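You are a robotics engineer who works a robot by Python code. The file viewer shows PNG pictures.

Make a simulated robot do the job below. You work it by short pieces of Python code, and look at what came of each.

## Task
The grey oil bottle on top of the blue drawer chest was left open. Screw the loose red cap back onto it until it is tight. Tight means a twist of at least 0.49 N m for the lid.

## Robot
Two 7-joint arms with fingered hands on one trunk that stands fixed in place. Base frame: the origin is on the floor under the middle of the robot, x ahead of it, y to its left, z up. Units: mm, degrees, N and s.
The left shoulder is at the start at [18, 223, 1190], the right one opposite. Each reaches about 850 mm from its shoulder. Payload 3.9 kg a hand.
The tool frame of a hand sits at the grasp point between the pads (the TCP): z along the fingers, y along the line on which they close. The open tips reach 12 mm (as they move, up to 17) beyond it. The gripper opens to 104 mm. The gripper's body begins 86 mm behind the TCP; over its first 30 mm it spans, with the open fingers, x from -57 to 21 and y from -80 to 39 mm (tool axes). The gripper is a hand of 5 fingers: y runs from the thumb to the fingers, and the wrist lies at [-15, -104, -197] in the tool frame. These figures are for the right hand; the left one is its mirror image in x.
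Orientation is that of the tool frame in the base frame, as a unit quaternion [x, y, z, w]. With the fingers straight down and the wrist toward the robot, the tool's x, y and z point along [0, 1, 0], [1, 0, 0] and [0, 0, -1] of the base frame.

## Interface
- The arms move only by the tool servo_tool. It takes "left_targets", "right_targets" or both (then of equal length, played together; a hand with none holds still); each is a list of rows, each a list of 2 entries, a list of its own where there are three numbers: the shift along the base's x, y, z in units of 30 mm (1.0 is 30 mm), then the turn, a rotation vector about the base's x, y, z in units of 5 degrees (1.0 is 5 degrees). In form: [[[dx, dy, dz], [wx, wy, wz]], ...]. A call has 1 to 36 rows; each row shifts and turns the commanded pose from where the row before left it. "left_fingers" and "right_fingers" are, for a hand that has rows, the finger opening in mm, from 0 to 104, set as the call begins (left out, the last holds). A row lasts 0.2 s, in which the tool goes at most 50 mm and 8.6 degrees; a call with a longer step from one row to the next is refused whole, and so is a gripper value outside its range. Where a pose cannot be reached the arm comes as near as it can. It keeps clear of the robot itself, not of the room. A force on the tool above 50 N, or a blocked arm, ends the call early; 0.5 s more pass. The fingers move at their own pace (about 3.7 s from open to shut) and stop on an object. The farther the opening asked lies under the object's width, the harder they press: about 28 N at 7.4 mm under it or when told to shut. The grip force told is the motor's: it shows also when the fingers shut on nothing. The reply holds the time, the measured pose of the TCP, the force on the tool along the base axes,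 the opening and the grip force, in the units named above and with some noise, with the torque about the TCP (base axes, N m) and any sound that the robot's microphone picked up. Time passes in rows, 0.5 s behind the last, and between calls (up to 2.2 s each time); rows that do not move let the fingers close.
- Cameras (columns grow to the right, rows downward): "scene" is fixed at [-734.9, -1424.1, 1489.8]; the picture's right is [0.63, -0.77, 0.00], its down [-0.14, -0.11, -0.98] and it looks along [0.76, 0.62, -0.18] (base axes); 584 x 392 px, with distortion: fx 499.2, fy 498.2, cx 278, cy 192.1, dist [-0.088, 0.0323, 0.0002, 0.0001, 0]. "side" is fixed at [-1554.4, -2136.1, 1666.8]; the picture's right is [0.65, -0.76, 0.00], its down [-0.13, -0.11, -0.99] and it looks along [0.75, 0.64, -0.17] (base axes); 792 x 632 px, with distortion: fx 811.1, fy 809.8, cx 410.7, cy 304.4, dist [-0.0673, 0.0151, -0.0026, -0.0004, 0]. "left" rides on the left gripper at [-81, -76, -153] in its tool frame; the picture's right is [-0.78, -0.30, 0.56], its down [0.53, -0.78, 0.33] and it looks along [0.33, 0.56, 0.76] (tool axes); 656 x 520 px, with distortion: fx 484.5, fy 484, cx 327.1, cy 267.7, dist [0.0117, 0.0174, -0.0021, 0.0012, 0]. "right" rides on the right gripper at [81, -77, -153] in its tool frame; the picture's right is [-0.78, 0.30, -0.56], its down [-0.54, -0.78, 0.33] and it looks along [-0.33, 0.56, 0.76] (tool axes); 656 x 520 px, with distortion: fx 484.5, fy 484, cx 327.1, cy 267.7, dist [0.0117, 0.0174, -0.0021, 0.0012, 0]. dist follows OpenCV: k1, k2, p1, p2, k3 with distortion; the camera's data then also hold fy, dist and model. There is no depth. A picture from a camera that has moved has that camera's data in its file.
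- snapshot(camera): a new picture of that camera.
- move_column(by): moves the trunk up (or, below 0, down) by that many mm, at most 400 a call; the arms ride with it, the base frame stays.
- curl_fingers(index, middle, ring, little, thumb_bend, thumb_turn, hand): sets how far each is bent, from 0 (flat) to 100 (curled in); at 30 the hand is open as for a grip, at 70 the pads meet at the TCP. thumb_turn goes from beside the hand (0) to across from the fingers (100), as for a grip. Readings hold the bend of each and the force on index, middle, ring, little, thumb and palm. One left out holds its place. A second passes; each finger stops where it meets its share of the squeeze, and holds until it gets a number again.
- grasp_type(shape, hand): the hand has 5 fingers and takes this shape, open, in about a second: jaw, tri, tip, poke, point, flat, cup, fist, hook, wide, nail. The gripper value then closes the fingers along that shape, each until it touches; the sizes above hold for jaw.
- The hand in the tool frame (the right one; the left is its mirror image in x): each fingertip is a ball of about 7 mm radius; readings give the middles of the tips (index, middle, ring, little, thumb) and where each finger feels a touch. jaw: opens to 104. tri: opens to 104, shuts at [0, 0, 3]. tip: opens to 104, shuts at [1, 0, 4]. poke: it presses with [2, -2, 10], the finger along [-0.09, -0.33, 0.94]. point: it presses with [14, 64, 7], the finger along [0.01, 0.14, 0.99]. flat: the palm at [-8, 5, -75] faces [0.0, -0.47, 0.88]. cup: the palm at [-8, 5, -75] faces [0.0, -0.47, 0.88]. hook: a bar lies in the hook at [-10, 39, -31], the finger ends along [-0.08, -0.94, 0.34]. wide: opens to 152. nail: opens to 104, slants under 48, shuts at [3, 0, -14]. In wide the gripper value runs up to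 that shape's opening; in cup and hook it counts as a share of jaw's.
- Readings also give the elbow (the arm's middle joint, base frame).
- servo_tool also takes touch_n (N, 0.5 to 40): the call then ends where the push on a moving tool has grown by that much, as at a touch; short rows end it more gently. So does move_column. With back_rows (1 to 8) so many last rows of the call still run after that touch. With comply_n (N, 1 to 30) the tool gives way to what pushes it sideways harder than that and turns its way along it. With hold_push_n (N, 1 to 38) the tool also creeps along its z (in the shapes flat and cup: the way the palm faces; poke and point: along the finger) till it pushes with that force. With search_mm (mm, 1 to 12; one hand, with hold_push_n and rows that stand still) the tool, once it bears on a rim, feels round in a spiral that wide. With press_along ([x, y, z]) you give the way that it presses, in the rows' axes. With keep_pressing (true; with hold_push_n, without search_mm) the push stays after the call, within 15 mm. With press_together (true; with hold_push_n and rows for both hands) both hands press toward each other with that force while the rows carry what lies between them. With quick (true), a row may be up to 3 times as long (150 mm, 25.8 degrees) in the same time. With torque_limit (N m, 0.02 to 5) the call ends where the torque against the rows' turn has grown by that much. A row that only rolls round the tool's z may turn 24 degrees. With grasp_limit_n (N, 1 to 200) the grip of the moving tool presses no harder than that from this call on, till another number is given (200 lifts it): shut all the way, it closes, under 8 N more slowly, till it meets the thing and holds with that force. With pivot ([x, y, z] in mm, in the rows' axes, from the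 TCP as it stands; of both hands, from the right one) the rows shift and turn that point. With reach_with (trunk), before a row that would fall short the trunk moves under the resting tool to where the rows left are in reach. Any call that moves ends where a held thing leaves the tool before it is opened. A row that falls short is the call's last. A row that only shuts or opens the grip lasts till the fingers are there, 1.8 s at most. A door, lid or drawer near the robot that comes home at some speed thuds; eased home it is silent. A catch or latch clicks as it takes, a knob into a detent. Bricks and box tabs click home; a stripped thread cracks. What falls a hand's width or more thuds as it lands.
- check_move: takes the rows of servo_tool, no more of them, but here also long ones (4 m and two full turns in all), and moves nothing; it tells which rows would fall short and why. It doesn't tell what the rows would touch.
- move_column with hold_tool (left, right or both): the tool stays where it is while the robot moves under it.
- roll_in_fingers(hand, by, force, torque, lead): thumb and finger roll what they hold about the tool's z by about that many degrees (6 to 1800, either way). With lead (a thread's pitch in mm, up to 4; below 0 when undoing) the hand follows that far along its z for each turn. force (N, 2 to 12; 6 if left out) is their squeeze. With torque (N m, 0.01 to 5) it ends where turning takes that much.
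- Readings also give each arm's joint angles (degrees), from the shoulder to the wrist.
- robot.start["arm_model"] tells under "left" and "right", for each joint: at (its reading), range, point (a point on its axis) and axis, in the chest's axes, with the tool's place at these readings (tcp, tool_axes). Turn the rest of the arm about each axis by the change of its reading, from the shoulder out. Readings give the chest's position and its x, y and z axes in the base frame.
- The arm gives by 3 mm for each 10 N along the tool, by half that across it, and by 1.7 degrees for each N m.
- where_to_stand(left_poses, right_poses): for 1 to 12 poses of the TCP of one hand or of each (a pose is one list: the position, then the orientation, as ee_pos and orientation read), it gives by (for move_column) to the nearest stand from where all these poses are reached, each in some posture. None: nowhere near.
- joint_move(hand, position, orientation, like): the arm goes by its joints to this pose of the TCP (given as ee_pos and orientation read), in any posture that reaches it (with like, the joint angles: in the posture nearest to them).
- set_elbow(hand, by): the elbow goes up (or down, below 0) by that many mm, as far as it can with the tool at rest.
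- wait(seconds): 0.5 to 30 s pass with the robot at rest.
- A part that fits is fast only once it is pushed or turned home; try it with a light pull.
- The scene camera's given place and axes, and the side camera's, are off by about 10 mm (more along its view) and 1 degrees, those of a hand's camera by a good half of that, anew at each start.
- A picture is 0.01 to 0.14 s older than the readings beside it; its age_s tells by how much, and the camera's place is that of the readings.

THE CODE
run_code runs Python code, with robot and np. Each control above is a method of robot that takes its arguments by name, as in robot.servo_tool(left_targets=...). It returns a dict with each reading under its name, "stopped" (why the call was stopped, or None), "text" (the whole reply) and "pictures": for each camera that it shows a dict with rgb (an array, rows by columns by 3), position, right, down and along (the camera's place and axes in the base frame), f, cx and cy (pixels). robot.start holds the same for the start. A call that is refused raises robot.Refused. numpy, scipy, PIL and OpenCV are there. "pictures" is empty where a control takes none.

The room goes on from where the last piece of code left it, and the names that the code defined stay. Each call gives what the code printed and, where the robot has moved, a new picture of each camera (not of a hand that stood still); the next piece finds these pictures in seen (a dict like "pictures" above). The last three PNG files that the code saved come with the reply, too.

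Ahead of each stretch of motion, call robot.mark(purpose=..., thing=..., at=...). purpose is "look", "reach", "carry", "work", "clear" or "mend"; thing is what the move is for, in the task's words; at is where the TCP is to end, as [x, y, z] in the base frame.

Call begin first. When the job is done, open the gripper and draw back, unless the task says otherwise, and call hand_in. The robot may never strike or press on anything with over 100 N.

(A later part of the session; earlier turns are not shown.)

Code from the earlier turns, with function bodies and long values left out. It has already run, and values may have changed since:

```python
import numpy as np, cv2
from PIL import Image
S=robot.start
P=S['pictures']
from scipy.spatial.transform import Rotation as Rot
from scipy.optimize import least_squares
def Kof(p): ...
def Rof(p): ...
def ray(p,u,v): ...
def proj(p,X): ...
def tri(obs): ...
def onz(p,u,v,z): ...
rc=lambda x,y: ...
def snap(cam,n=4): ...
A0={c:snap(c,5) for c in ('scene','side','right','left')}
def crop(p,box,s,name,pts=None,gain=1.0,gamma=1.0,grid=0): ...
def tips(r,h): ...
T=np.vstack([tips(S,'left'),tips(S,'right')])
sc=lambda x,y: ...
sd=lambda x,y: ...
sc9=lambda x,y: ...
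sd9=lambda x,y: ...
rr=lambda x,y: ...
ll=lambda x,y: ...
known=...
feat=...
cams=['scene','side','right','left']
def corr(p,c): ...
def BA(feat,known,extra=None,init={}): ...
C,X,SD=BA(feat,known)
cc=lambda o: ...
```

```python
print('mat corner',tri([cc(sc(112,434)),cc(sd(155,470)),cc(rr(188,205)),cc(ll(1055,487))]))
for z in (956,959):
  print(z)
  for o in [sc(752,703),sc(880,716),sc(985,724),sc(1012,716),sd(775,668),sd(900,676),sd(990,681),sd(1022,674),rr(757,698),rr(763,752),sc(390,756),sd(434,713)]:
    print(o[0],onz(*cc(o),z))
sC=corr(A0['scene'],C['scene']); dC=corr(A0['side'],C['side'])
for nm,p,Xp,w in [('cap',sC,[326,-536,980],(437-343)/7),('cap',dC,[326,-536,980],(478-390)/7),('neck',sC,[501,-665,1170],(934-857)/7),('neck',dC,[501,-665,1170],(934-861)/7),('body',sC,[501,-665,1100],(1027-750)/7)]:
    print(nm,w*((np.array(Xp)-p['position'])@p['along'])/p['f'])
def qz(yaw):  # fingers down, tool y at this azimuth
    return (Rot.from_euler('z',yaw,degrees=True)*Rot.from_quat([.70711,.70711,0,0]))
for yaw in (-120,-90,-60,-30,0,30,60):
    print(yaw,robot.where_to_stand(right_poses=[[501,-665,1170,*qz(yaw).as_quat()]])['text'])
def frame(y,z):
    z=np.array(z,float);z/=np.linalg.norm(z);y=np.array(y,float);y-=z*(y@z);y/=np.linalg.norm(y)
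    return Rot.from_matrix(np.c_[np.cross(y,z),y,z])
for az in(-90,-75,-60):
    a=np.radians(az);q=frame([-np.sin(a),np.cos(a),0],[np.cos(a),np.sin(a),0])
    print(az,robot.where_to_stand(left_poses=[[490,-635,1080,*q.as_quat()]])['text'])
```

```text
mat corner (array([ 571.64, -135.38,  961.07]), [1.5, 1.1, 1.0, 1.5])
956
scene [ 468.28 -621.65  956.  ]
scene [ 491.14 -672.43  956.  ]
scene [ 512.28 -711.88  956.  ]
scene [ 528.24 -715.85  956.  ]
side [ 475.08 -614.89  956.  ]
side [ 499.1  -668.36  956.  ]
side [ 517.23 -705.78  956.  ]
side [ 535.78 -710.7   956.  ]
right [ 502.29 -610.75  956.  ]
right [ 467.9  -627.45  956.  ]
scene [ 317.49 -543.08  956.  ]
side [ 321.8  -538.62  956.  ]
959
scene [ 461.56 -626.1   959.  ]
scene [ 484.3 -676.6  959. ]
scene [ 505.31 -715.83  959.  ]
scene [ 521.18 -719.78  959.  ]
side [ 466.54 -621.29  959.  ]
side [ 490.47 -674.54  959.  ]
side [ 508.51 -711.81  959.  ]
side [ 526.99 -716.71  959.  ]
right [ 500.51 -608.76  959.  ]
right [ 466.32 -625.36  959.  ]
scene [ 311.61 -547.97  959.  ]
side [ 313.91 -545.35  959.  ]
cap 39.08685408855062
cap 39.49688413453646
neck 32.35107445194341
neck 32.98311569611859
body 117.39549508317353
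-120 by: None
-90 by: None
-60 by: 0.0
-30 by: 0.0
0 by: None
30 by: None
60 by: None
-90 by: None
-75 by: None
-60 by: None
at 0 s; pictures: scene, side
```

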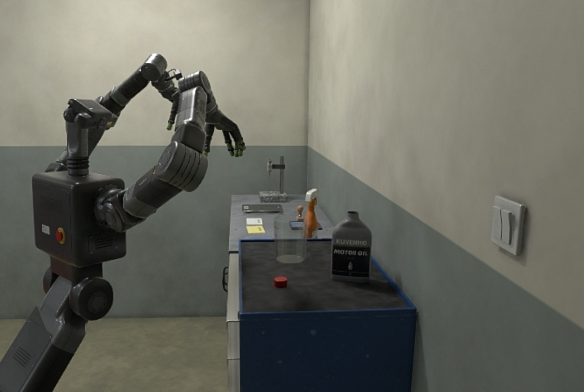

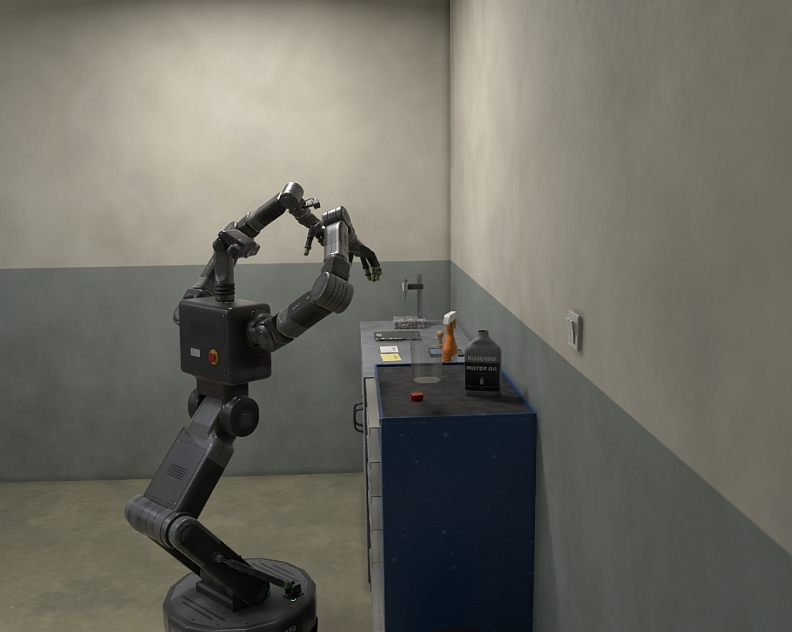

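```python
for yaw in range(-95,10,5):
    print(yaw,robot.where_to_stand(right_poses=[[503,-663,1178,*qz(yaw).as_quat()]])['text'],end='; ')
def row(dp,dw): return [list(map(float,np.array(dp)/30)),list(map(float,np.array(dw)/5))]
p0=np.array(S['right_ee_pos'])
rows=[row(np.array([326,-536,1060])-p0,[0,0,-10]),row([0,0,-80],[0,0,0]),row([20,-10,230],[0,0,0]),row([157,-117,0],[0,0,0]),row([0,0,-32],[0,0,0])]+[row([0,0,0],[0,0,-10])]*11
r=robot.check_move(right_targets=rows); print(r)
```

```text
-95 by: None; -90 by: None; -85 by: None; -80 by: 0.0; -75 by: 0.0; -70 by: 0.0; -65 by: 0.0; -60 by: 0.0; -55 by: 0.0; -50 by: 0.0; -45 by: 0.0; -40 by: 0.0; -35 by: 0.0; -30 by: 0.0; -25 by: 0.0; -20 by: 0.0; -15 by: None; -10 by: None; -5 by: None; 0 by: None; 5 by: None; {'stopped': None, 'text': 'right hand would fall short: row 4, 5, 6, 7, 16 (row 4: joint 7 at its end (1 is at the shoulder); short by 134.0 mm and 1.0 degrees; no clear posture reaches the last pose from here; it does with the tool turned by [-15.0, -26.0, 0.0] degrees about the base axes; with reach_with the robot looks for a place from which the rows are in reach)\nright fingertips at the last pose, as now bent (base frame): [[480.0, -715.0, 1177.0], [465.0, -708.0, 1176.0], [450.0, -699.0, 1180.0], [438.0, -690.0, 1199.0], [533.0, -611.0, 1178.0]]', 'right hand would fall short': 'row 4, 5, 6, 7, 16 (row 4: joint 7 at its end (1 is at the shoulder); short by 134.0 mm and 1.0 degrees; no clear posture reaches the last pose from here; it does with the tool turned by [-15.0, -26.0, 0.0] degrees about the base axes; with reach_with the robot looks for a place from which the rows are in reach)', 'right fingertips at the last pose, as now bent (base frame)': [[480.0, -715.0, 1177.0], [465.0, -708.0, 1176.0], [450.0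, -699.0, 1180.0], [438.0, -690.0, 1199.0], [533.0, -611.0, 1178.0]], 'pictures': {}}
at 0 s; pictures: scene, side
```

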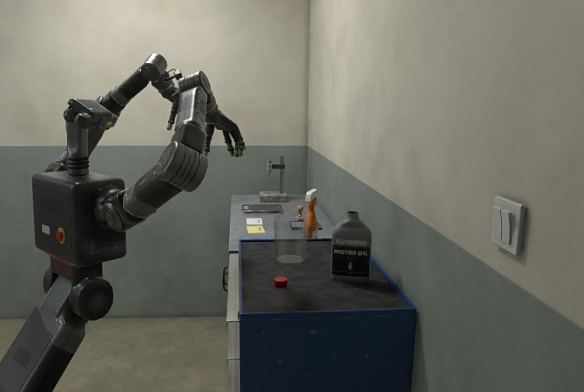

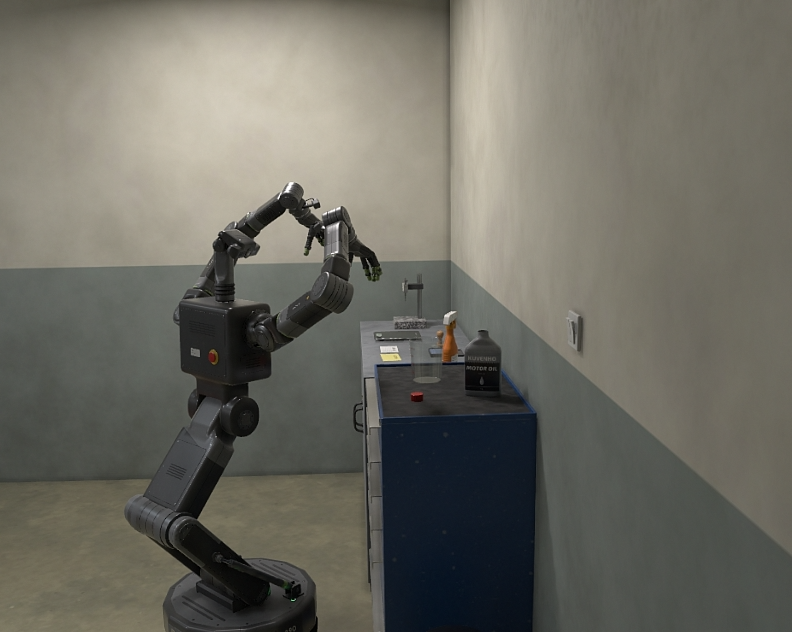

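```python
AM=S['arm_model']
def fk(q,h='right',r=S,full=False):
    m=AM[h];R=np.eye(3);t=np.zeros(3);pts=[]
    for i in range(7):
        a=np.array(m['axis'][i]);a/=np.linalg.norm(a);p=np.array(m['point'][i])
        pts.append(R@p+t)
        Ri=Rot.from_rotvec(a*np.radians(q[i]-m['at'][i])).as_matrix()
        t=R@(p-Ri@p)+t;R=R@Ri
    Rc=np.array(r['chest axes']).T;pc=np.array(r['chest position'])
    pos=Rc@(R@np.array(m['tcp'])+t)+pc;Rt=Rc@R@np.array(m['tool_axes']).T
    if full: return pos,Rt,np.array(pts)@Rc.T+pc
    return pos,Rt
def ik(p,Rt,q0,h='right',r=S,w=.01):
    lo,hi=np.array(AM[h]['range']).T;q0=np.clip(q0,lo+.1,hi-.1)
    def f(q):
        a,b=fk(q,h,r);return np.r_[a-p,300*Rot.from_matrix(b@Rt.as_matrix().T).as_rotvec(),w*(q-q0)]
    o=least_squares(f,q0,bounds=(lo,hi),max_nfev=60);return o.x,np.linalg.norm(o.fun[:6])
q0=np.array(S['right_joint angles']);print(fk(q0,full=True))
for nm,qs in(('same',q0),('flip',q0*[1,1,1,1,1,-1,1]+[0,0,0,0,180,0,180])):
    q,e=ik([326,-536,980],qz(-25),qs);print(nm,'cap',q,e)
    for yaw in (-50,-40,-30,-20,-10,0,-20,-50,-60,-70,-80,-90,-100):
        q,e=ik([503,-663,1178],qz(yaw),q);print(yaw,q.round(0),round(e,1),fk(q,full=True)[2][3].round(0))
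```

```text
(array([ 272.02, -338.95, 1335.53]), array([[ 0.,  1.,  0.],
       [ 1., -0., -0.],
       [-0.,  0., -1.]]), array([[  17.88, -153.51, 1189.06],
       [  17.87, -223.01, 1189.12],
       [   6.62, -311.37, 1230.62],
       [  -8.37, -511.73, 1343.1 ],
       [  48.99, -471.24, 1412.7 ],
       [ 167.36, -353.55, 1532.65],
       [ 200.48, -353.63, 1488.83]]))
same cap [ -25.52   57.72   49.46  119.96 -125.51   85.39 -154.17] 0.0032610819268646734
-50 [ -41.  119.   46.   54.  -95.   72. -143.] 0.0 [ 143. -503. 1306.]
-40 [ -41.  117.   49.   53.  -91.   70. -155.] 0.0 [ 137. -508. 1299.]
-30 [ -42.  116.   52.   50.  -86.   69. -168.] 0.0 [ 136. -511. 1293.]
-20 [ -44.  111.   60.   57.  -90.   70. -172.] 24.5 [ 119. -523. 1274.]
-10 [ -38.  108.   54.   66.  -90.   67. -172.] 60.5 [ 100. -531. 1269.]
0 [ -31.  106.   46.   73.  -90.   64. -172.] 98.2 [  86. -534. 1268.]
-20 [ -44.  111.   60.   57.  -90.   70. -172.] 24.5 [ 119. -523. 1274.]
-50 [ -45.  117.   55.   54. -100.   75. -143.] 0.0 [ 145. -507. 1294.]
-60 [ -46.  120.   53.   53. -102.   78. -132.] 0.0 [ 155. -500. 1300.]
-70 [ -47.  123.   52.   51. -104.   82. -123.] 0.0 [ 169. -490. 1306.]
-80 [ -49.  126.   51.   46. -104.   86. -115.] 0.0 [ 187. -477. 1310.]
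-90 [ -53.  131.   51.   39. -103.   89. -109.] 0.0 [ 208. -461. 1311.]
-100 [ -57.  136.   51.   28. -102.   93. -105.] 0.0 [ 236. -438. 1306.]
flip cap [-25.51  57.73  49.43 119.94  54.49 -85.36  25.83] 0.003961320535482756
-50 [-48. 117.  61.  54.  77. -76.  36.] 0.0 [ 147. -509. 1287.]
-40 [-48. 115.  63.  53.  82. -74.  25.] 0.0 [ 141. -513. 1282.]
-30 [-49. 114.  65.  50.  87. -72.  12.] 0.0 [ 140. -515. 1278.]
-20 [-51. 114.  68.  46.  94. -72.  -3.] 0.0 [ 144. -514. 1276.]
-10 [-54. 116.  71.  39. 100. -74. -18.] 0.0 [ 154. -509. 1275.]
0 [-57. 120.  75.  27. 107. -78. -34.] 0.0 [ 176. -496. 1278.]
-20 [-52. 114.  70.  46.  92. -73.  -2.] 0.0 [ 144. -514. 1273.]
-50 [-50. 116.  65.  54.  75. -77.  36.] 0.0 [ 148. -510. 1282.]
-60 [-50. 118.  63.  53.  72. -81.  47.] 0.0 [ 158. -503. 1288.]
-70 [-51. 121.  62.  50.  70. -84.  56.] 0.0 [ 172. -494. 1293.]
-80 [-53. 125.  61.  46.  70. -88.  64.] 0.0 [ 189. -481. 1298.]
-90 [-56. 129.  60.  39.  70. -92.  70.] 0.0 [ 210. -465. 1300.]
-100 [-60. 135.  60.  28.  71. -95.  74.] 0.0 [ 237. -441. 1299.]
at 0 s; pictures: none, as the robot has not moved
```

```python
from scipy.interpolate import CubicSpline
from math import comb
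last=S
LOG=[]
def pose(r=None):
    r=r or last; return np.array(r['right_ee_pos']),Rot.from_quat(r['right_orientation'])
def yawof(r=None):
    return (pose(r)[1]*qz(0).inv()).as_euler('zyx',degrees=True)
def show(r,full=True):
    global last; last=r; LOG.append(r)
    print('t',r['time_s'],'stop',r['stopped'],'pos',r['right_ee_pos'],'ypr',yawof(r),'F',r['right_ft_force'],'T',r['right_wrist_torque'],'w',r['right_width'],'g',r['right_gripper_force'])
    if full:
        print('  ff',r['right_finger forces'],'tips',r['right_fingertips'],'bend',r['right_bend'],'q',r['right_joint angles'])
    ex={k:v for k,v in r.items() if k not in S and k!='pictures'}
    if ex: print('  ',ex)
    return r
def bez(ctrl,n,R0=None,R1=None):
    ctrl=np.array(ctrl,float);k=len(ctrl)-1;u=np.linspace(0,1,400)
    B=sum(comb(k,i)*((1-u)**(k-i)*u**i)[:,None]*ctrl[i] for i in range(k+1))
    L=np.r_[0,np.cumsum(np.linalg.norm(np.diff(B,axis=0),axis=1))]
    t=np.linspace(0,1,n+1);s=t*t*(3-2*t)
    pts=np.array([np.interp(s*L[-1],L,B[:,j]) for j in range(3)]).T
    w=np.degrees((R1*R0.inv()).as_rotvec()) if R0 is not None else np.zeros(3)
    return [row(pts[i+1]-pts[i],w*(s[i+1]-s[i])) for i in range(n)],pts
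capXY=np.array([325.7,-535.7])
Rg=qz(-38)
goal=np.r_[capXY,1035]+Rg.apply([2.5,0,0])
p,R=pose()
rows,pts=bez([p,[goal[0],goal[1],1220],goal],14,R,Rg)
print(robot.check_move(right_targets=rows)['text'])
robot.mark(purpose='reach',thing='red cap',at=[float(goal[0]),float(goal[1]),981.])
show(robot.grasp_type(shape='tri',hand='right'))
r=show(robot.servo_tool(right_targets=rows,right_fingers=62))
```

```text
every row is in reach
right fingertips at the last pose, as now bent (base frame): [[377.0, -564.0, 1034.0], [368.0, -578.0, 1033.0], [357.0, -591.0, 1037.0], [347.0, -602.0, 1056.0], [281.0, -497.0, 1035.0]]
t 0.9 stop None pos [271.3, -341.0, 1334.2] ypr [-0.16 -0.08  0.08] F [0.3, -0.2, -0.2] T [-0.04, 0.01, 0.01] w 102.3 g 0.0
  ff [0.0, 0.0, 0.1, 0.1, 0.0, 0.0] tips [[7.7, 58.9, 3.1], [-8.5, 58.4, 4.7], [-25.2, -8.4, -49.3], [-35.6, -8.6, -56.6], [-0.3, -59.8, 1.5]] bend [31.0, 30.0, 92.0, 92.0, 30.0, 97.0] q [16.9, 115.9, 41.3, 109.5, -61.5, 97.0, -144.7]
t 4.8 stop None pos [329.1, -532.5, 1038.6] ypr [-37.54   0.31  -0.15] F [-0.6, 0.0, -0.1] T [0.04, -0.02, 0.0] w 62.0 g 0.0
  ff [0.0, 0.1, 0.1, 0.0, 0.1, 0.0] tips [[9.8, 37.8, 4.0], [-9.4, 38.0, 4.0], [-25.3, -6.7, -54.3], [-37.5, -8.2, -60.8], [0.8, -39.2, 2.6]] bend [46.0, 46.0, 95.0, 96.0, 46.0, 99.0] q [-15.3, 64.7, 46.5, 122.3, -127.9, 100.1, -138.7]
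   {"right joints allow a turn about the tool's z of": [320.0, -30.0]}
at 5 s; pictures: scene, right, side
```

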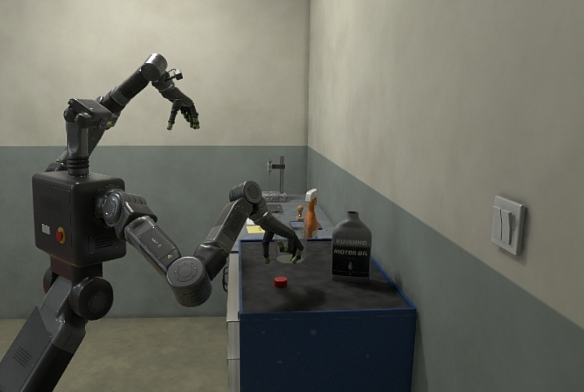

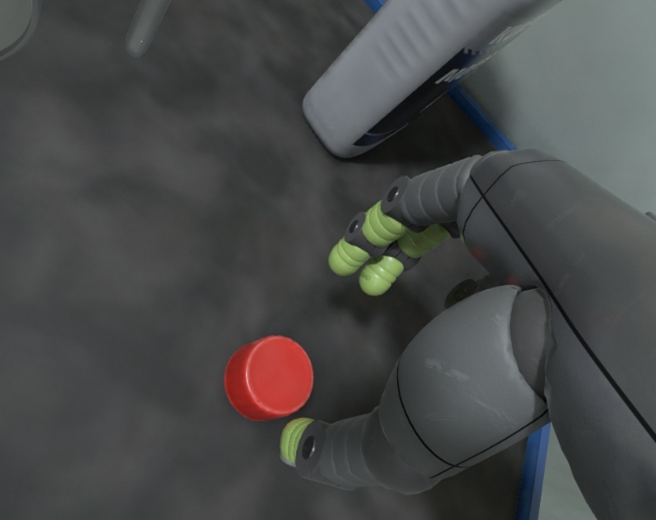

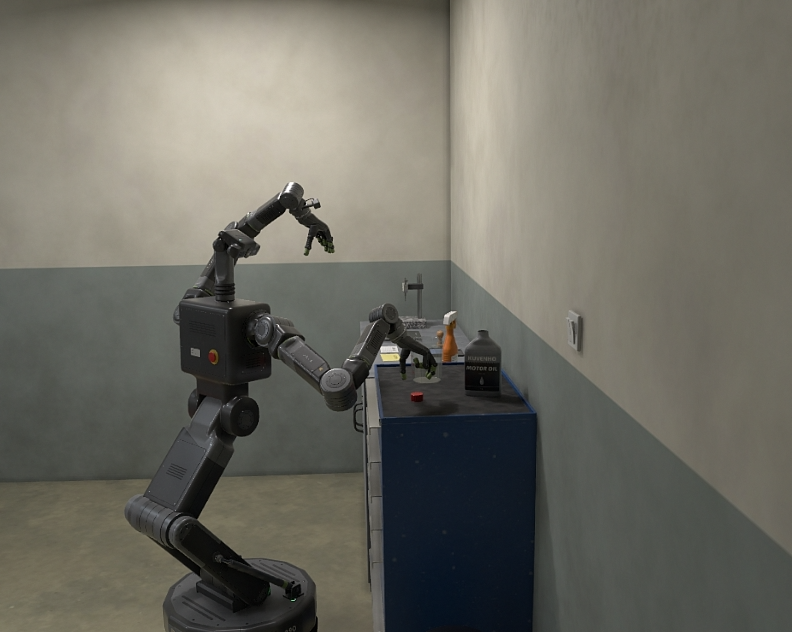

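```python
A1={c:snap(c,5) for c in ('scene','side','right')}
# tool pose from the hand camera's data
def camtool():
    p=A0['right'];R0=qz(0)
    return Rof(p)@R0.as_matrix()
Rct=np.mean([Rof(P['right'])@pose(S)[1].as_matrix(),Rof(r['pictures']['right'])@pose(r)[1].as_matrix()] if 'right' in r['pictures'] else [Rof(P['right'])@pose(S)[1].as_matrix()],0)
pct=pose(S)[1].inv().apply(P['right']['position']-pose(S)[0]);print(pct,Rct,r['pictures'].keys())
def toolpose(p):
    R=Rot.from_matrix(Rof(p).T@Rct);return p['position']-R.apply(pct),R
tp,tR=toolpose(A1['right']);print(tp,(tR*qz(0).inv()).as_euler('zyx',degrees=True),goal)
def circ(c,rad,n=60,R=None):
    a=np.linspace(0,2*np.pi,n,endpoint=False);d=np.c_[np.cos(a),np.sin(a),0*a]*rad
    return np.array(c)+(d if R is None else R.apply(d))
T1=tR.apply(r['right_fingertips'])+tp
M=np.vstack([circ([*capXY,980],19.6),circ([*capXY,959],19.6),T1])
crop(A1['right'],(200,220,440,480),5,'a.png',proj(corr(A1['right'],C['right']),M))
crop(A1['scene'],(245,225,325,300),12,'b.png',proj(corr(A1['scene'],C['scene']),M),gamma=.7)
crop(A1['side'],(380,340,460,415),12,'c.png',proj(corr(A1['side'],C['side']),M),gamma=.7)
```

```text
[  81.31  -78.33 -153.37] [[-0.77  0.3  -0.56]
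 [-0.54 -0.77  0.33]
 [-0.33  0.56  0.76]] dict_keys([])
[ 329.97 -533.05 1037.27] [-37.91   0.21   0.01] [ 327.24 -533.73 1035.  ]
at 5 s; pictures: a.png, b.png, c.png
```

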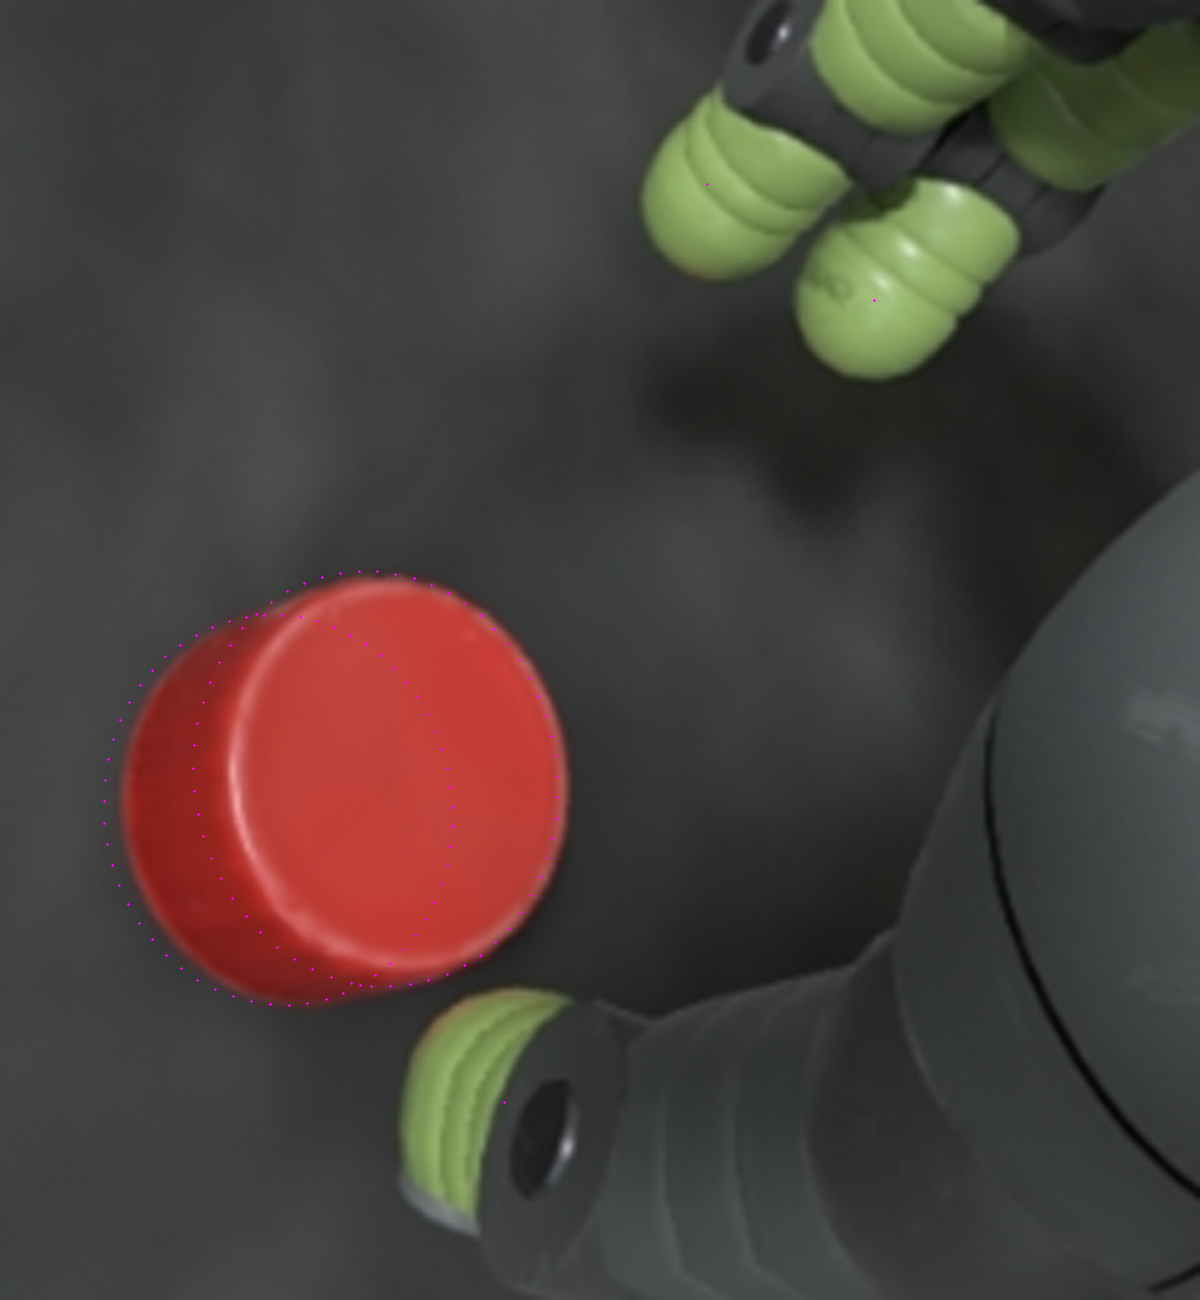

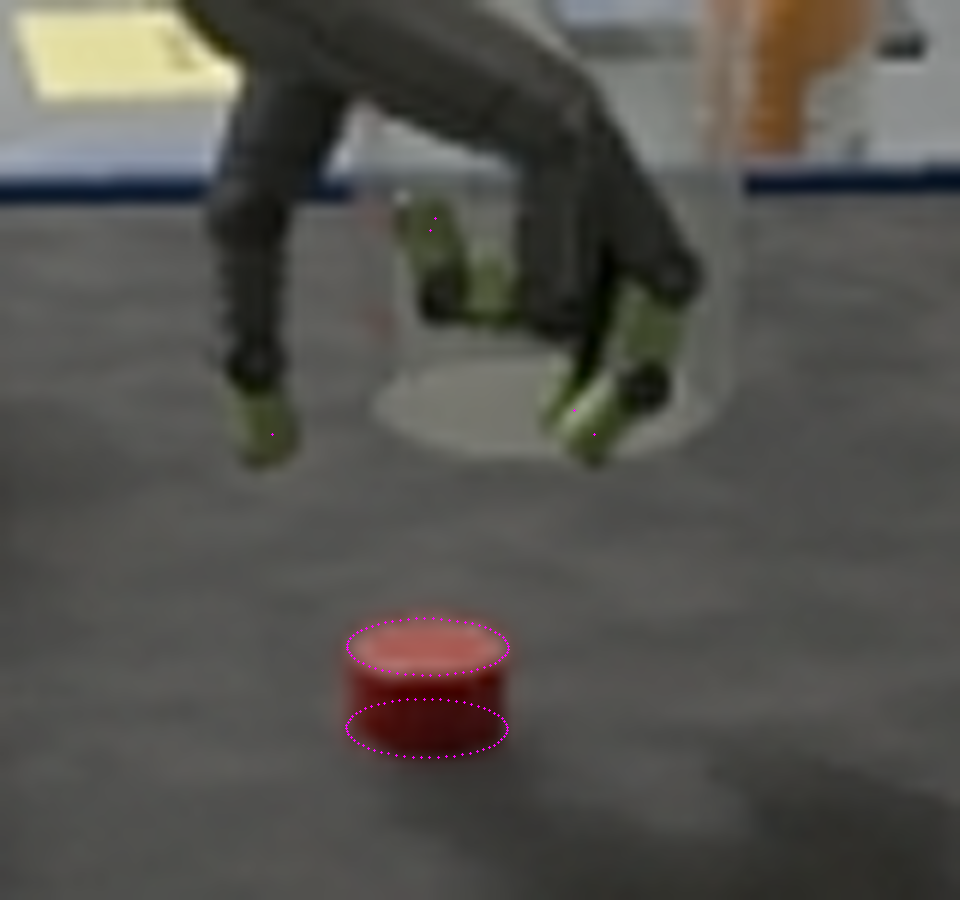

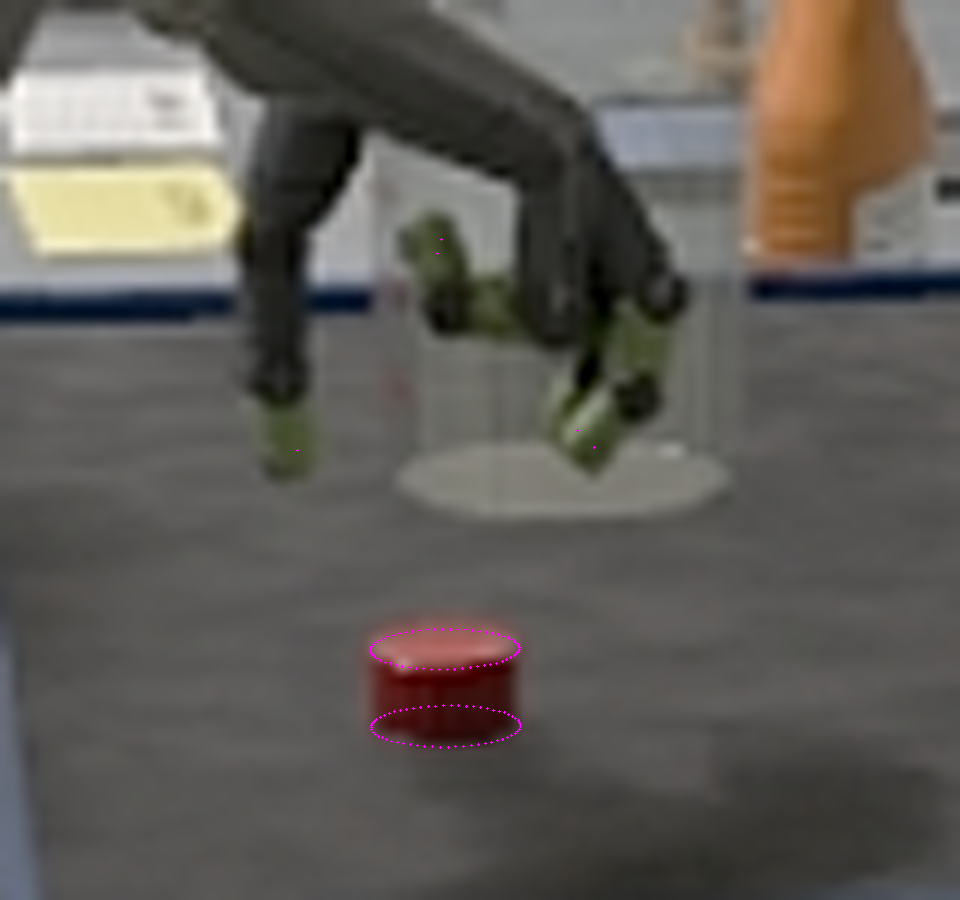

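```python
Z=[[0,0,0],[0,0,0]]
capXY=np.array([325.5,-535.5])
goal=np.r_[capXY,975.5]+Rg.apply([0,-.8,0])
p=np.array([329.2,-532.6,1038.2]);R=pose()[1]
rows,_=bez([p,[goal[0],goal[1],1005],goal],7,R,Rg)
robot.mark(purpose='reach',thing='red cap',at=goal.tolist())
r=show(robot.servo_tool(right_targets=rows,right_fingers=52))
err=goal-pose()[0];print(err)
if r['stopped'] is None and np.linalg.norm(err)<2.6:
    r=show(robot.servo_tool(right_targets=[Z]*4,right_fingers=0))
    print(r['text'])
```

```text
t 6.5 stop None pos [321.9, -535.0, 973.1] ypr [-38.05  -0.06   0.41] F [-0.4, -0.4, -0.4] T [-0.01, -0.03, -0.01] w 51.4 g 0.1
  ff [0.0, 0.0, 0.1, 0.0, 0.1, 0.0] tips [[8.8, 33.5, 3.7], [-9.1, 32.5, 2.3], [-25.3, -6.7, -54.3], [-37.5, -8.2, -60.8], [-0.5, -32.9, 3.3]] bend [50.0, 50.0, 95.0, 96.0, 50.0, 100.0] q [-20.7, 56.3, 44.0, 123.1, -135.3, 92.3, -140.6]
   {"right joints allow a turn about the tool's z of": [60.0, -30.0]}
[ 2.97 -0.01  2.4 ]
at 7 s; pictures: scene, right, side
```

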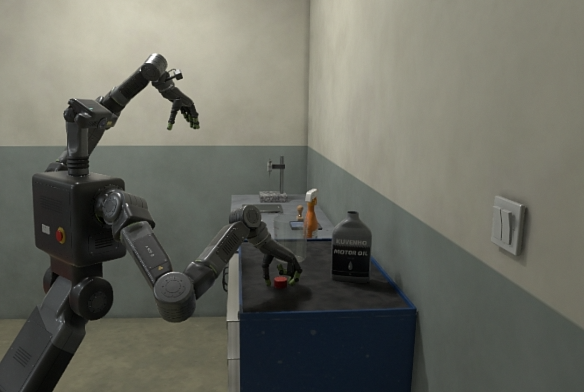

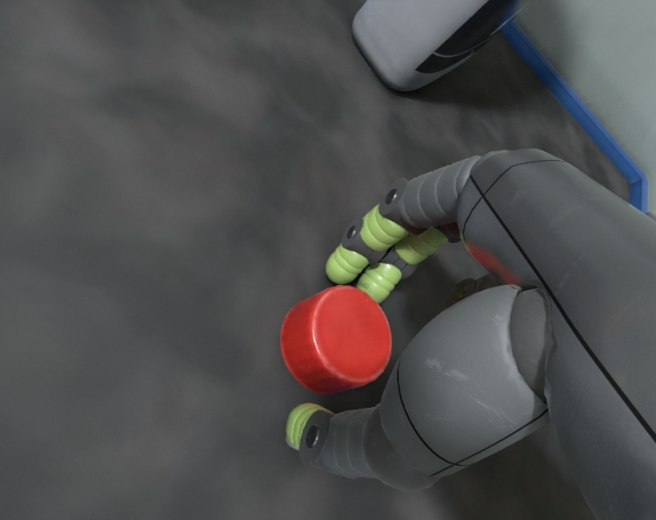

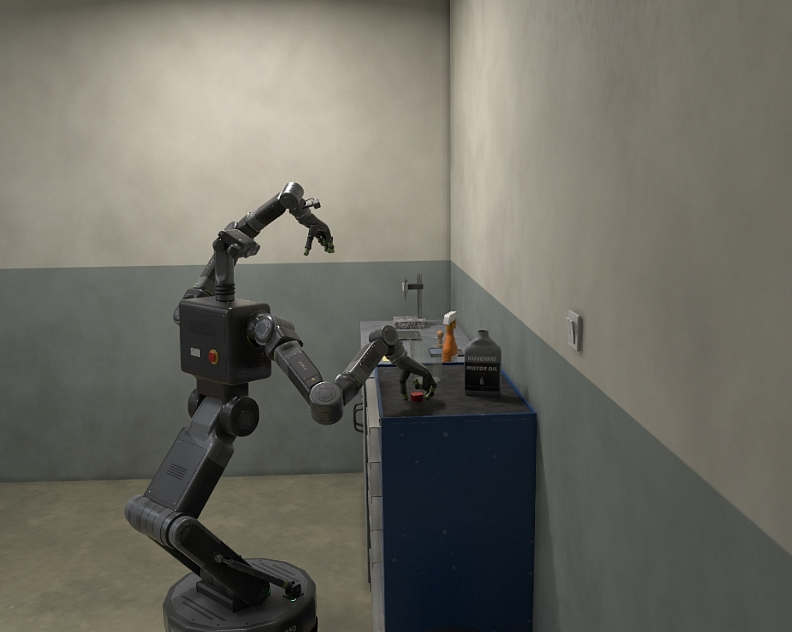

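```python
cmdp=np.r_[325.7,-535.7,1035]+Rg.apply([2.5,0,0])+goal-p
A2={c:snap(c,5) for c in ('scene','side','right')}
pct=np.array([81,-77.4,-153.2])
tp,tR=toolpose(A2['right']);print(tp,(tR*qz(0).inv()).as_euler('zyx',degrees=True),cmdp,last['chest position'],last['chest axes'],last['left_ee_pos'])
print([ (x['chest position'],x['left_ee_pos']) for x in LOG])
def redcontour(p):
    a=np.asarray(p['rgb'],float);m=(a[...,0]-a[...,1])/(a[...,0]+a[...,1]+20)
    m4=cv2.resize(m,None,fx=4,fy=4,interpolation=cv2.INTER_LINEAR)
    cs,_=cv2.findContours((m4>.27).astype('uint8'),cv2.RETR_EXTERNAL,cv2.CHAIN_APPROX_NONE)
    c=max(cs,key=cv2.contourArea)[:,0];return (c+.5)/4-.5
def capmodel(c,rad,h,R=None):  # c: centre of the lower rim
    up=np.array([0,0,1.]) if R is None else R.apply([0,0,1.])
    return np.vstack([circ(c,rad,90,R),circ(c+up*(h-1.5),rad,90,R),circ(c+up*h,rad-1.5,90,R)])
def sil(p,M,pts):
    h=cv2.convexHull(proj(p,M).astype('float32'))[:,0].astype(float)
    uv=proj(p,M);from scipy.spatial import ConvexHull
    E=ConvexHull(uv).equations
    return (pts@E[:,:2].T+E[:,2]).max(1)
views=[(corr(A1['right'],C['right']),redcontour(A1['right'])[::12]),(corr(A2['right'],C['right']),redcontour(A2['right'])[::12]),(corr(A0['scene'],C['scene']),redcontour({'rgb':A0['scene']['rgb']*np.pad(np.ones((30,30,1)),((268,392-298),(265,584-295),(0,0)))})[::6])]
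f=lambda x:np.concatenate([sil(p_,capmodel(x[:3],x[3],x[4]),c_) for p_,c_ in views])
o=least_squares(f,[325.5,-535.5,960.5,19.2,21],loss='soft_l1');print(o.x,np.std(o.fun))
for p_,c_ in views[:2]:
    o2=least_squares(lambda x:sil(p_,capmodel(np.r_[x[:2],o.x[2]],x[2],x[3]),c_),[325.5,-535.5,19.2,21],loss='soft_l1');print(o2.x,np.std(o2.fun))
crop(A2['right'],(230,220,440,480),5,'a.png',proj(views[1][0],capmodel(o.x[:3],*o.x[3:])))
```

```text
[ 322.25 -536.28  971.56] [-38.34  -0.15   0.4 ] [ 322.91 -536.14  972.3 ] [-22.7, -2.9, 1190.1] [[0.9996, 0.0001, -0.0279], [0.0, 1.0, 0.0024], [0.0279, -0.0024, 0.9996]] [364.1, -62.4, 1402.9]
[([-22.7, -2.5, 1189.6], [364.1, -62.3, 1403.0]), ([-22.6, -2.9, 1190.1], [364.2, -62.3, 1402.9]), ([-22.7, -2.9, 1190.1], [364.1, -62.4, 1402.9])]
[ 324.6  -537.74  959.04   19.38   21.3 ] 0.9874356061526726
[ 325.33 -537.39   19.4    21.47] 0.3028627353841418
[ 324.24 -537.76   19.3    21.45] 0.5145201303431458
at 7 s; pictures: a.png
```

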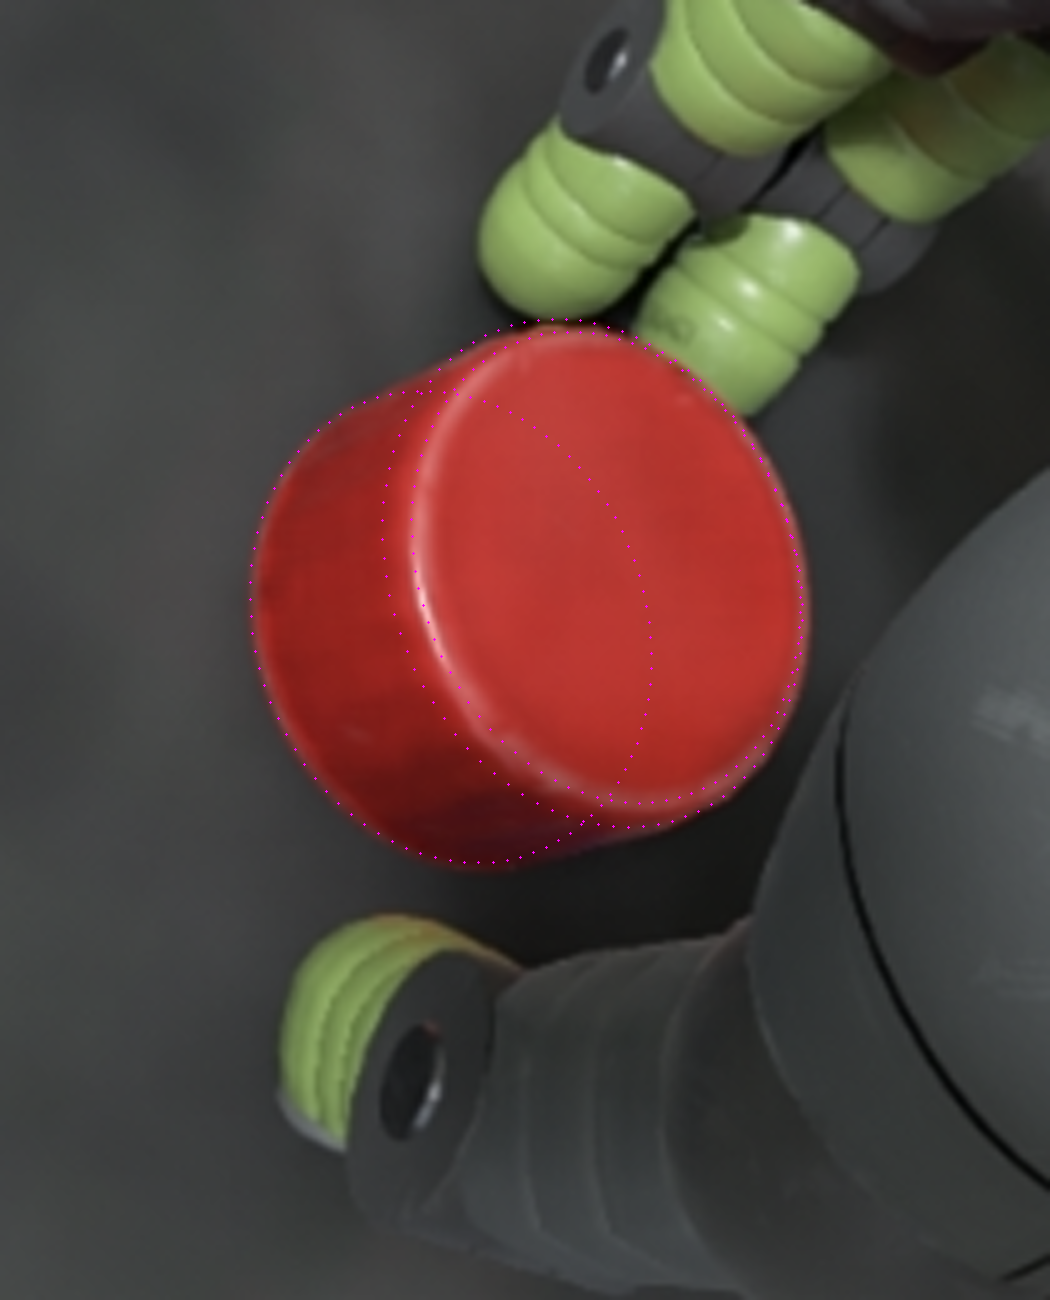

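```python
cmdR=Rg
def go(rows,full=True,**kw):
    global cmdp,cmdR
    r=robot.servo_tool(right_targets=rows,**kw)
    for a,b in rows:
        cmdp=cmdp+30*np.array(a);cmdR=Rot.from_rotvec(np.radians(5*np.array(b,float)))*cmdR
    show(r,full);print('  cmd',cmdp)
    return r
d=np.array([1.7,-.1,2.3])
robot.mark(purpose='reach',thing='red cap',at=(cmdp+d).tolist())
r=go([row(d,[0,0,0])]+[Z]*5,right_fingers=0)
print(r['text'])
```

```text
t 8.2 stop None pos [325.0, -536.7, 976.0] ypr [-38.05  -0.16   0.46] F [0.4, -0.4, -0.1] T [-0.02, 0.02, -0.01] w 28.9 g 28.1
  ff [13.2, 12.4, 0.0, 0.0, 26.8, 0.0] tips [[9.4, 21.4, 2.8], [-8.8, 22.4, 4.3], [-25.2, -8.3, -60.3], [-36.6, -8.5, -65.9], [-0.3, -22.7, 3.6]] bend [58.0, 58.0, 98.0, 99.0, 57.0, 100.0] q [-20.4, 56.8, 43.8, 122.9, -135.0, 92.5, -140.3]
   {'left_mean force': [-0.12, 0.07, -0.08], 'right_mean force': [0.02, 0.05, 0.1], 'right_touch': [[7.9, 18.7, 3.9], [-7.2, 20.3, 4.2], None, None, [-0.6, -18.5, 3.5]], "right joints allow a turn about the tool's z of": [60.0, -30.0]}
  cmd [ 324.61 -536.24  974.6 ]
time_s: 8.2
left_ee_pos: [364.1, -62.4, 1402.9]
left_orientation: [0.707, 0.707, 0.0, 0.0]
left_ft_force: [-0.5, 0.5, 0.4]
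left_mean force: [-0.12, 0.07, -0.08]
left_wrist_torque: [-0.02, 0.01, -0.01]
left_width: 103.8
left_gripper_force: 0.1
left_shape: jaw
left_bend: [30.0, 30.0, 30.0, 30.0, 30.0, 97.0]
left_finger forces: [0.0, 0.1, 0.0, 0.0, 0.0, 0.0]
left_fingertips: [[-6.8, 57.8, 2.6], [11.2, 59.4, 4.2], [28.2, 60.1, -0.8], [42.6, 56.6, -18.4], [-0.3, -58.6, 1.8]]
left_joint angles: [142.5, 2.0, -75.8, 67.7, 97.8, -108.5, 68.7]
left_elbow: [221.6, 217.0, 1448.6]
right_ee_pos: [325.0, -536.7, 976.0]
right_orientation: [0.899, 0.438, 0.003, -0.003]
right_ft_force: [0.4, -0.4, -0.1]
right_mean force: [0.02, 0.05, 0.1]
right_wrist_torque: [-0.02, 0.02, -0.01]
right_width: 28.9
right_gripper_force: 28.1
right_shape: tri
right_bend: [58.0, 58.0, 98.0, 99.0, 57.0, 100.0]
right_finger forces: [13.2, 12.4, 0.0, 0.0, 26.8, 0.0]
right_fingertips: [[9.4, 21.4, 2.8], [-8.8, 22.4, 4.3], [-25.2, -8.3, -60.3], [-36.6, -8.5, -65.9], [-0.3, -22.7, 3.6]]
right_touch: [[7.9, 18.7, 3.9], [-7.2, 20.3, 4.2], -, -, [-0.6, -18.5, 3.5]]
right_joint angles: [-20.4, 56.8, 43.8, 122.9, -135.0, 92.5, -140.3]
right_elbow: [-32.3, -503.6, 1029.9]
right joints allow a turn about the tool's z of: [60.0, -30.0]
trunk travel left (down, up): [-305.0, 87.0]
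chest position: [-22.7, -2.9, 1190.1]
chest axes: [[0.9996, 0.0001, -0.0279], [0.0, 1.0, 0.0024], [0.0279, -0.0024, 0.9996]]
at 8 s; pictures: scene, right, side
```

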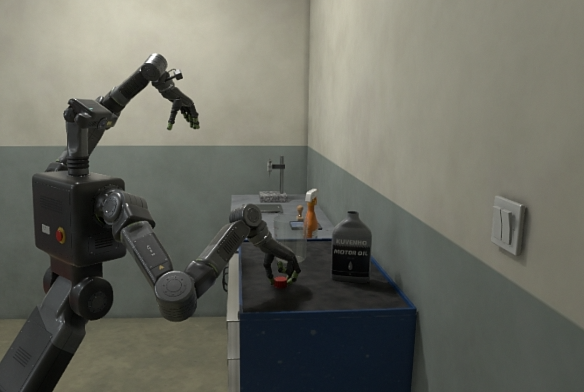

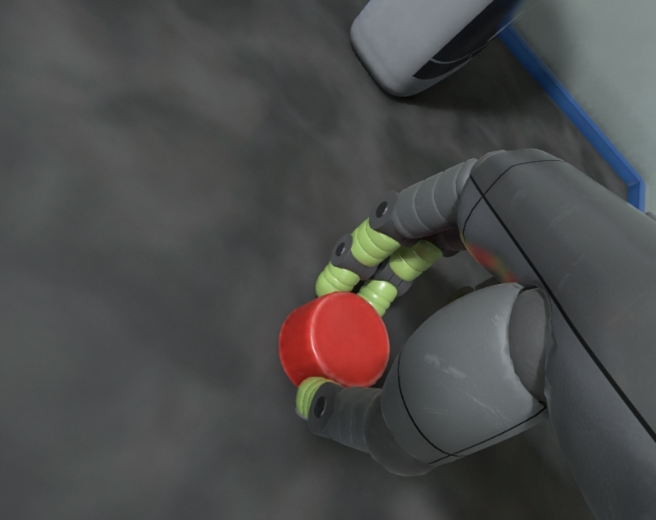

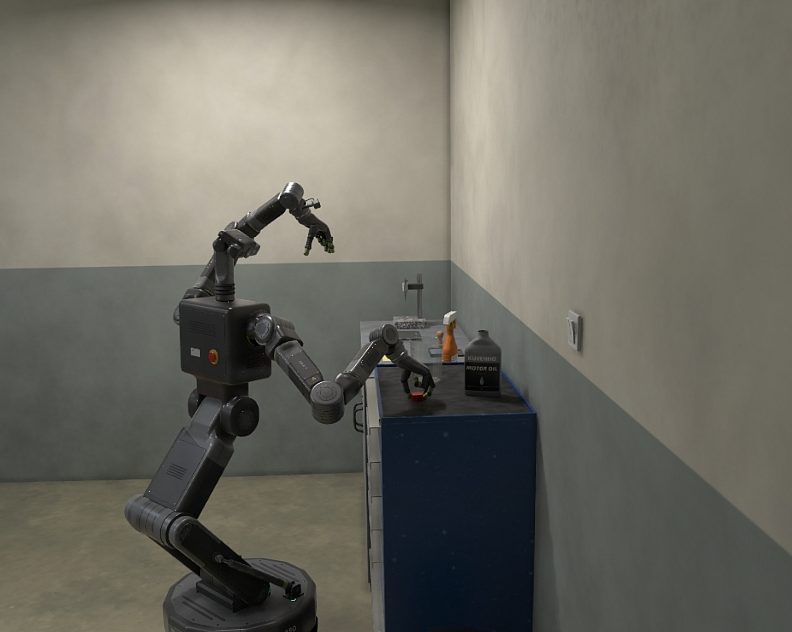

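```python
neck=np.array([502,-664,1170.])
goal=neck+[0,0,55]+Rg.apply([-14,-6,0])
rows,pts=bez([cmdp,cmdp+[0,0,170],[360,-565,1262],goal],16)
print(pts.round(0))
chk=robot.check_move(right_targets=rows+[row(neck+[0,0,5]-goal,[0,0,0])]+[row([0,0,0],[0,0,-8])]*8)['text'];print(chk)
if chk.startswith('every'):
    robot.mark(purpose='carry',thing='red cap',at=[502,-664,1180])
    r=go(rows)
```

```text
[[ 325. -536.  975.]
 [ 325. -536.  979.]
 [ 325. -536.  992.]
 [ 325. -537. 1011.]
 [ 326. -538. 1037.]
 [ 329. -540. 1067.]
 [ 334. -544. 1100.]
 [ 341. -550. 1134.]
 [ 354. -560. 1168.]
 [ 371. -574. 1197.]
 [ 394. -593. 1218.]
 [ 418. -613. 1228.]
 [ 441. -632. 1232.]
 [ 461. -648. 1231.]
 [ 476. -661. 1228.]
 [ 485. -669. 1226.]
 [ 489. -671. 1225.]]
every row is in reach
right fingertips at the last pose, as now bent (base frame): [[508.0, -687.0, 1173.0], [489.0, -684.0, 1173.0], [480.0, -650.0, 1237.0], [469.0, -648.0, 1243.0], [508.0, -641.0, 1174.0]]
t 12.7 stop None pos [491.0, -670.3, 1227.2] ypr [-38.15  -0.26  -0.  ] F [0.2, -0.1, 0.4] T [-0.01, 0.04, 0.0] w 28.3 g 27.9
  ff [13.3, 13.1, 0.0, 0.0, 26.6, 0.0] tips [[9.2, 22.3, 3.2], [-8.8, 22.4, 4.3], [-25.2, -3.8, -65.9], [-36.9, -5.1, -71.0], [-0.3, -22.7, 3.6]] bend [59.0, 58.0, 100.0, 100.0, 57.0, 100.0] q [-34.7, 120.6, 44.0, 47.2, -85.1, 73.0, -162.0]
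   {'right_touch': [[7.2, 17.6, 3.7], [-6.7, 20.3, 4.1], None, None, [0.4, -18.7, 2.8]], "right joints allow a turn about the tool's z of": [60.0, 0.0]}
  cmd [ 488.65 -671.34 1225.  ]
at 13 s; pictures: scene, right, side
```

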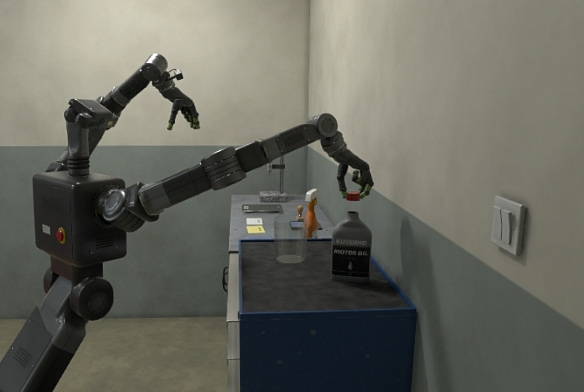

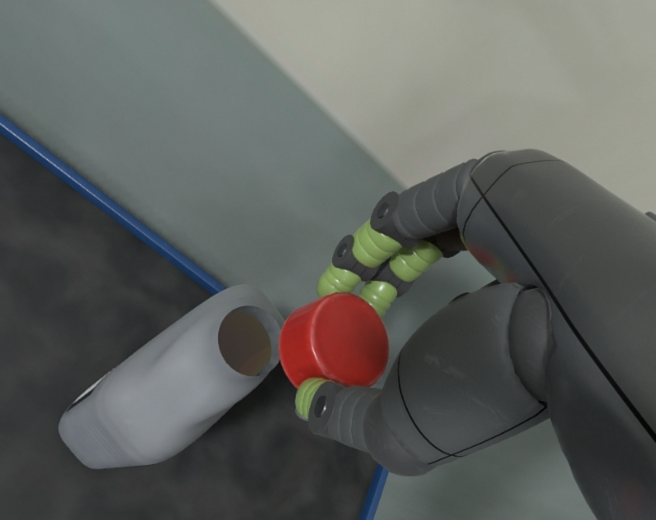

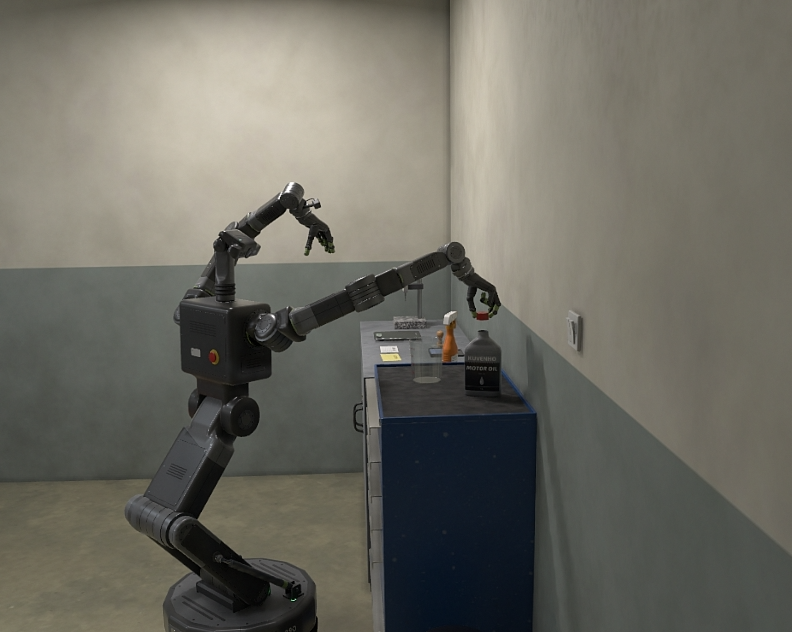

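```python
A3={c:snap(c,6) for c in ('scene','side','right')}
V={c:corr(A3[c],C[c]) for c in A3}
tp,tR=toolpose(A3['right']);print(tp,(tR*qz(0).inv()).as_euler('zyx',degrees=True),cmdp)
rc_=redcontour(A3['right'])
from scipy.spatial import ConvexHull
def hullpts(c,tol=.5):
    E=ConvexHull(c).equations;return c[(c@E[:,:2].T+E[:,2]).max(1)>-tol]
rc_=hullpts(rc_)[::6]
rc_=rc_[~((rc_[:,0]>294)&(rc_[:,0]<345)&(rc_[:,1]>375))]
def fc(x): return sil(V['right'],capmodel(x[:3],19.35,21.45,Rot.from_rotvec(np.radians([x[3],x[4],0]))),rc_)
o=least_squares(fc,np.r_[tp-[0,0,16],0,0],loss='soft_l1',f_scale=.5);print(o.x,np.std(o.fun),tR.inv().apply(o.x[:3]-tp))
o0=least_squares(lambda x:fc(np.r_[x,0,0]),tp-[0,0,16],loss='soft_l1',f_scale=.5);print(o0.x,np.std(o0.fun),tR.inv().apply(o0.x[:3]-tp))
nk,e=tri([(V['right'],245,341),cc(sc(895,226)),cc(sd(897,217))]);print(nk,e)
M=np.vstack([capmodel(o.x[:3],19.35,21.45,Rot.from_rotvec(np.radians([o.x[3],o.x[4],0])))[::2],circ(nk,16.2,40)])
crop(A3['right'],(200,260,410,430),6,'a.png',proj(V['right'],M),gamma=.8)
crop(A3['scene'],(330,170,380,230),16,'b.png',proj(V['scene'],M),gamma=.7)
crop(A3['side'],(460,290,510,350),16,'c.png',proj(V['side'],M),gamma=.7)
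```

```text
[ 488.94 -670.57 1226.88] [-38.37  -0.31   0.14] [ 488.65 -671.34 1225.  ]
[ 489.53 -674.85 1209.22   -6.09   -2.42] 1.1418499847433952 [-3.08  3.07 17.66]
[ 489.01 -673.57 1209.82] 1.22299235981227 [-2.4   1.88 17.06]
[ 504.29 -662.22 1168.86] [0.5, 0.3, 0.4]
at 13 s; pictures: a.png, b.png, c.png
```

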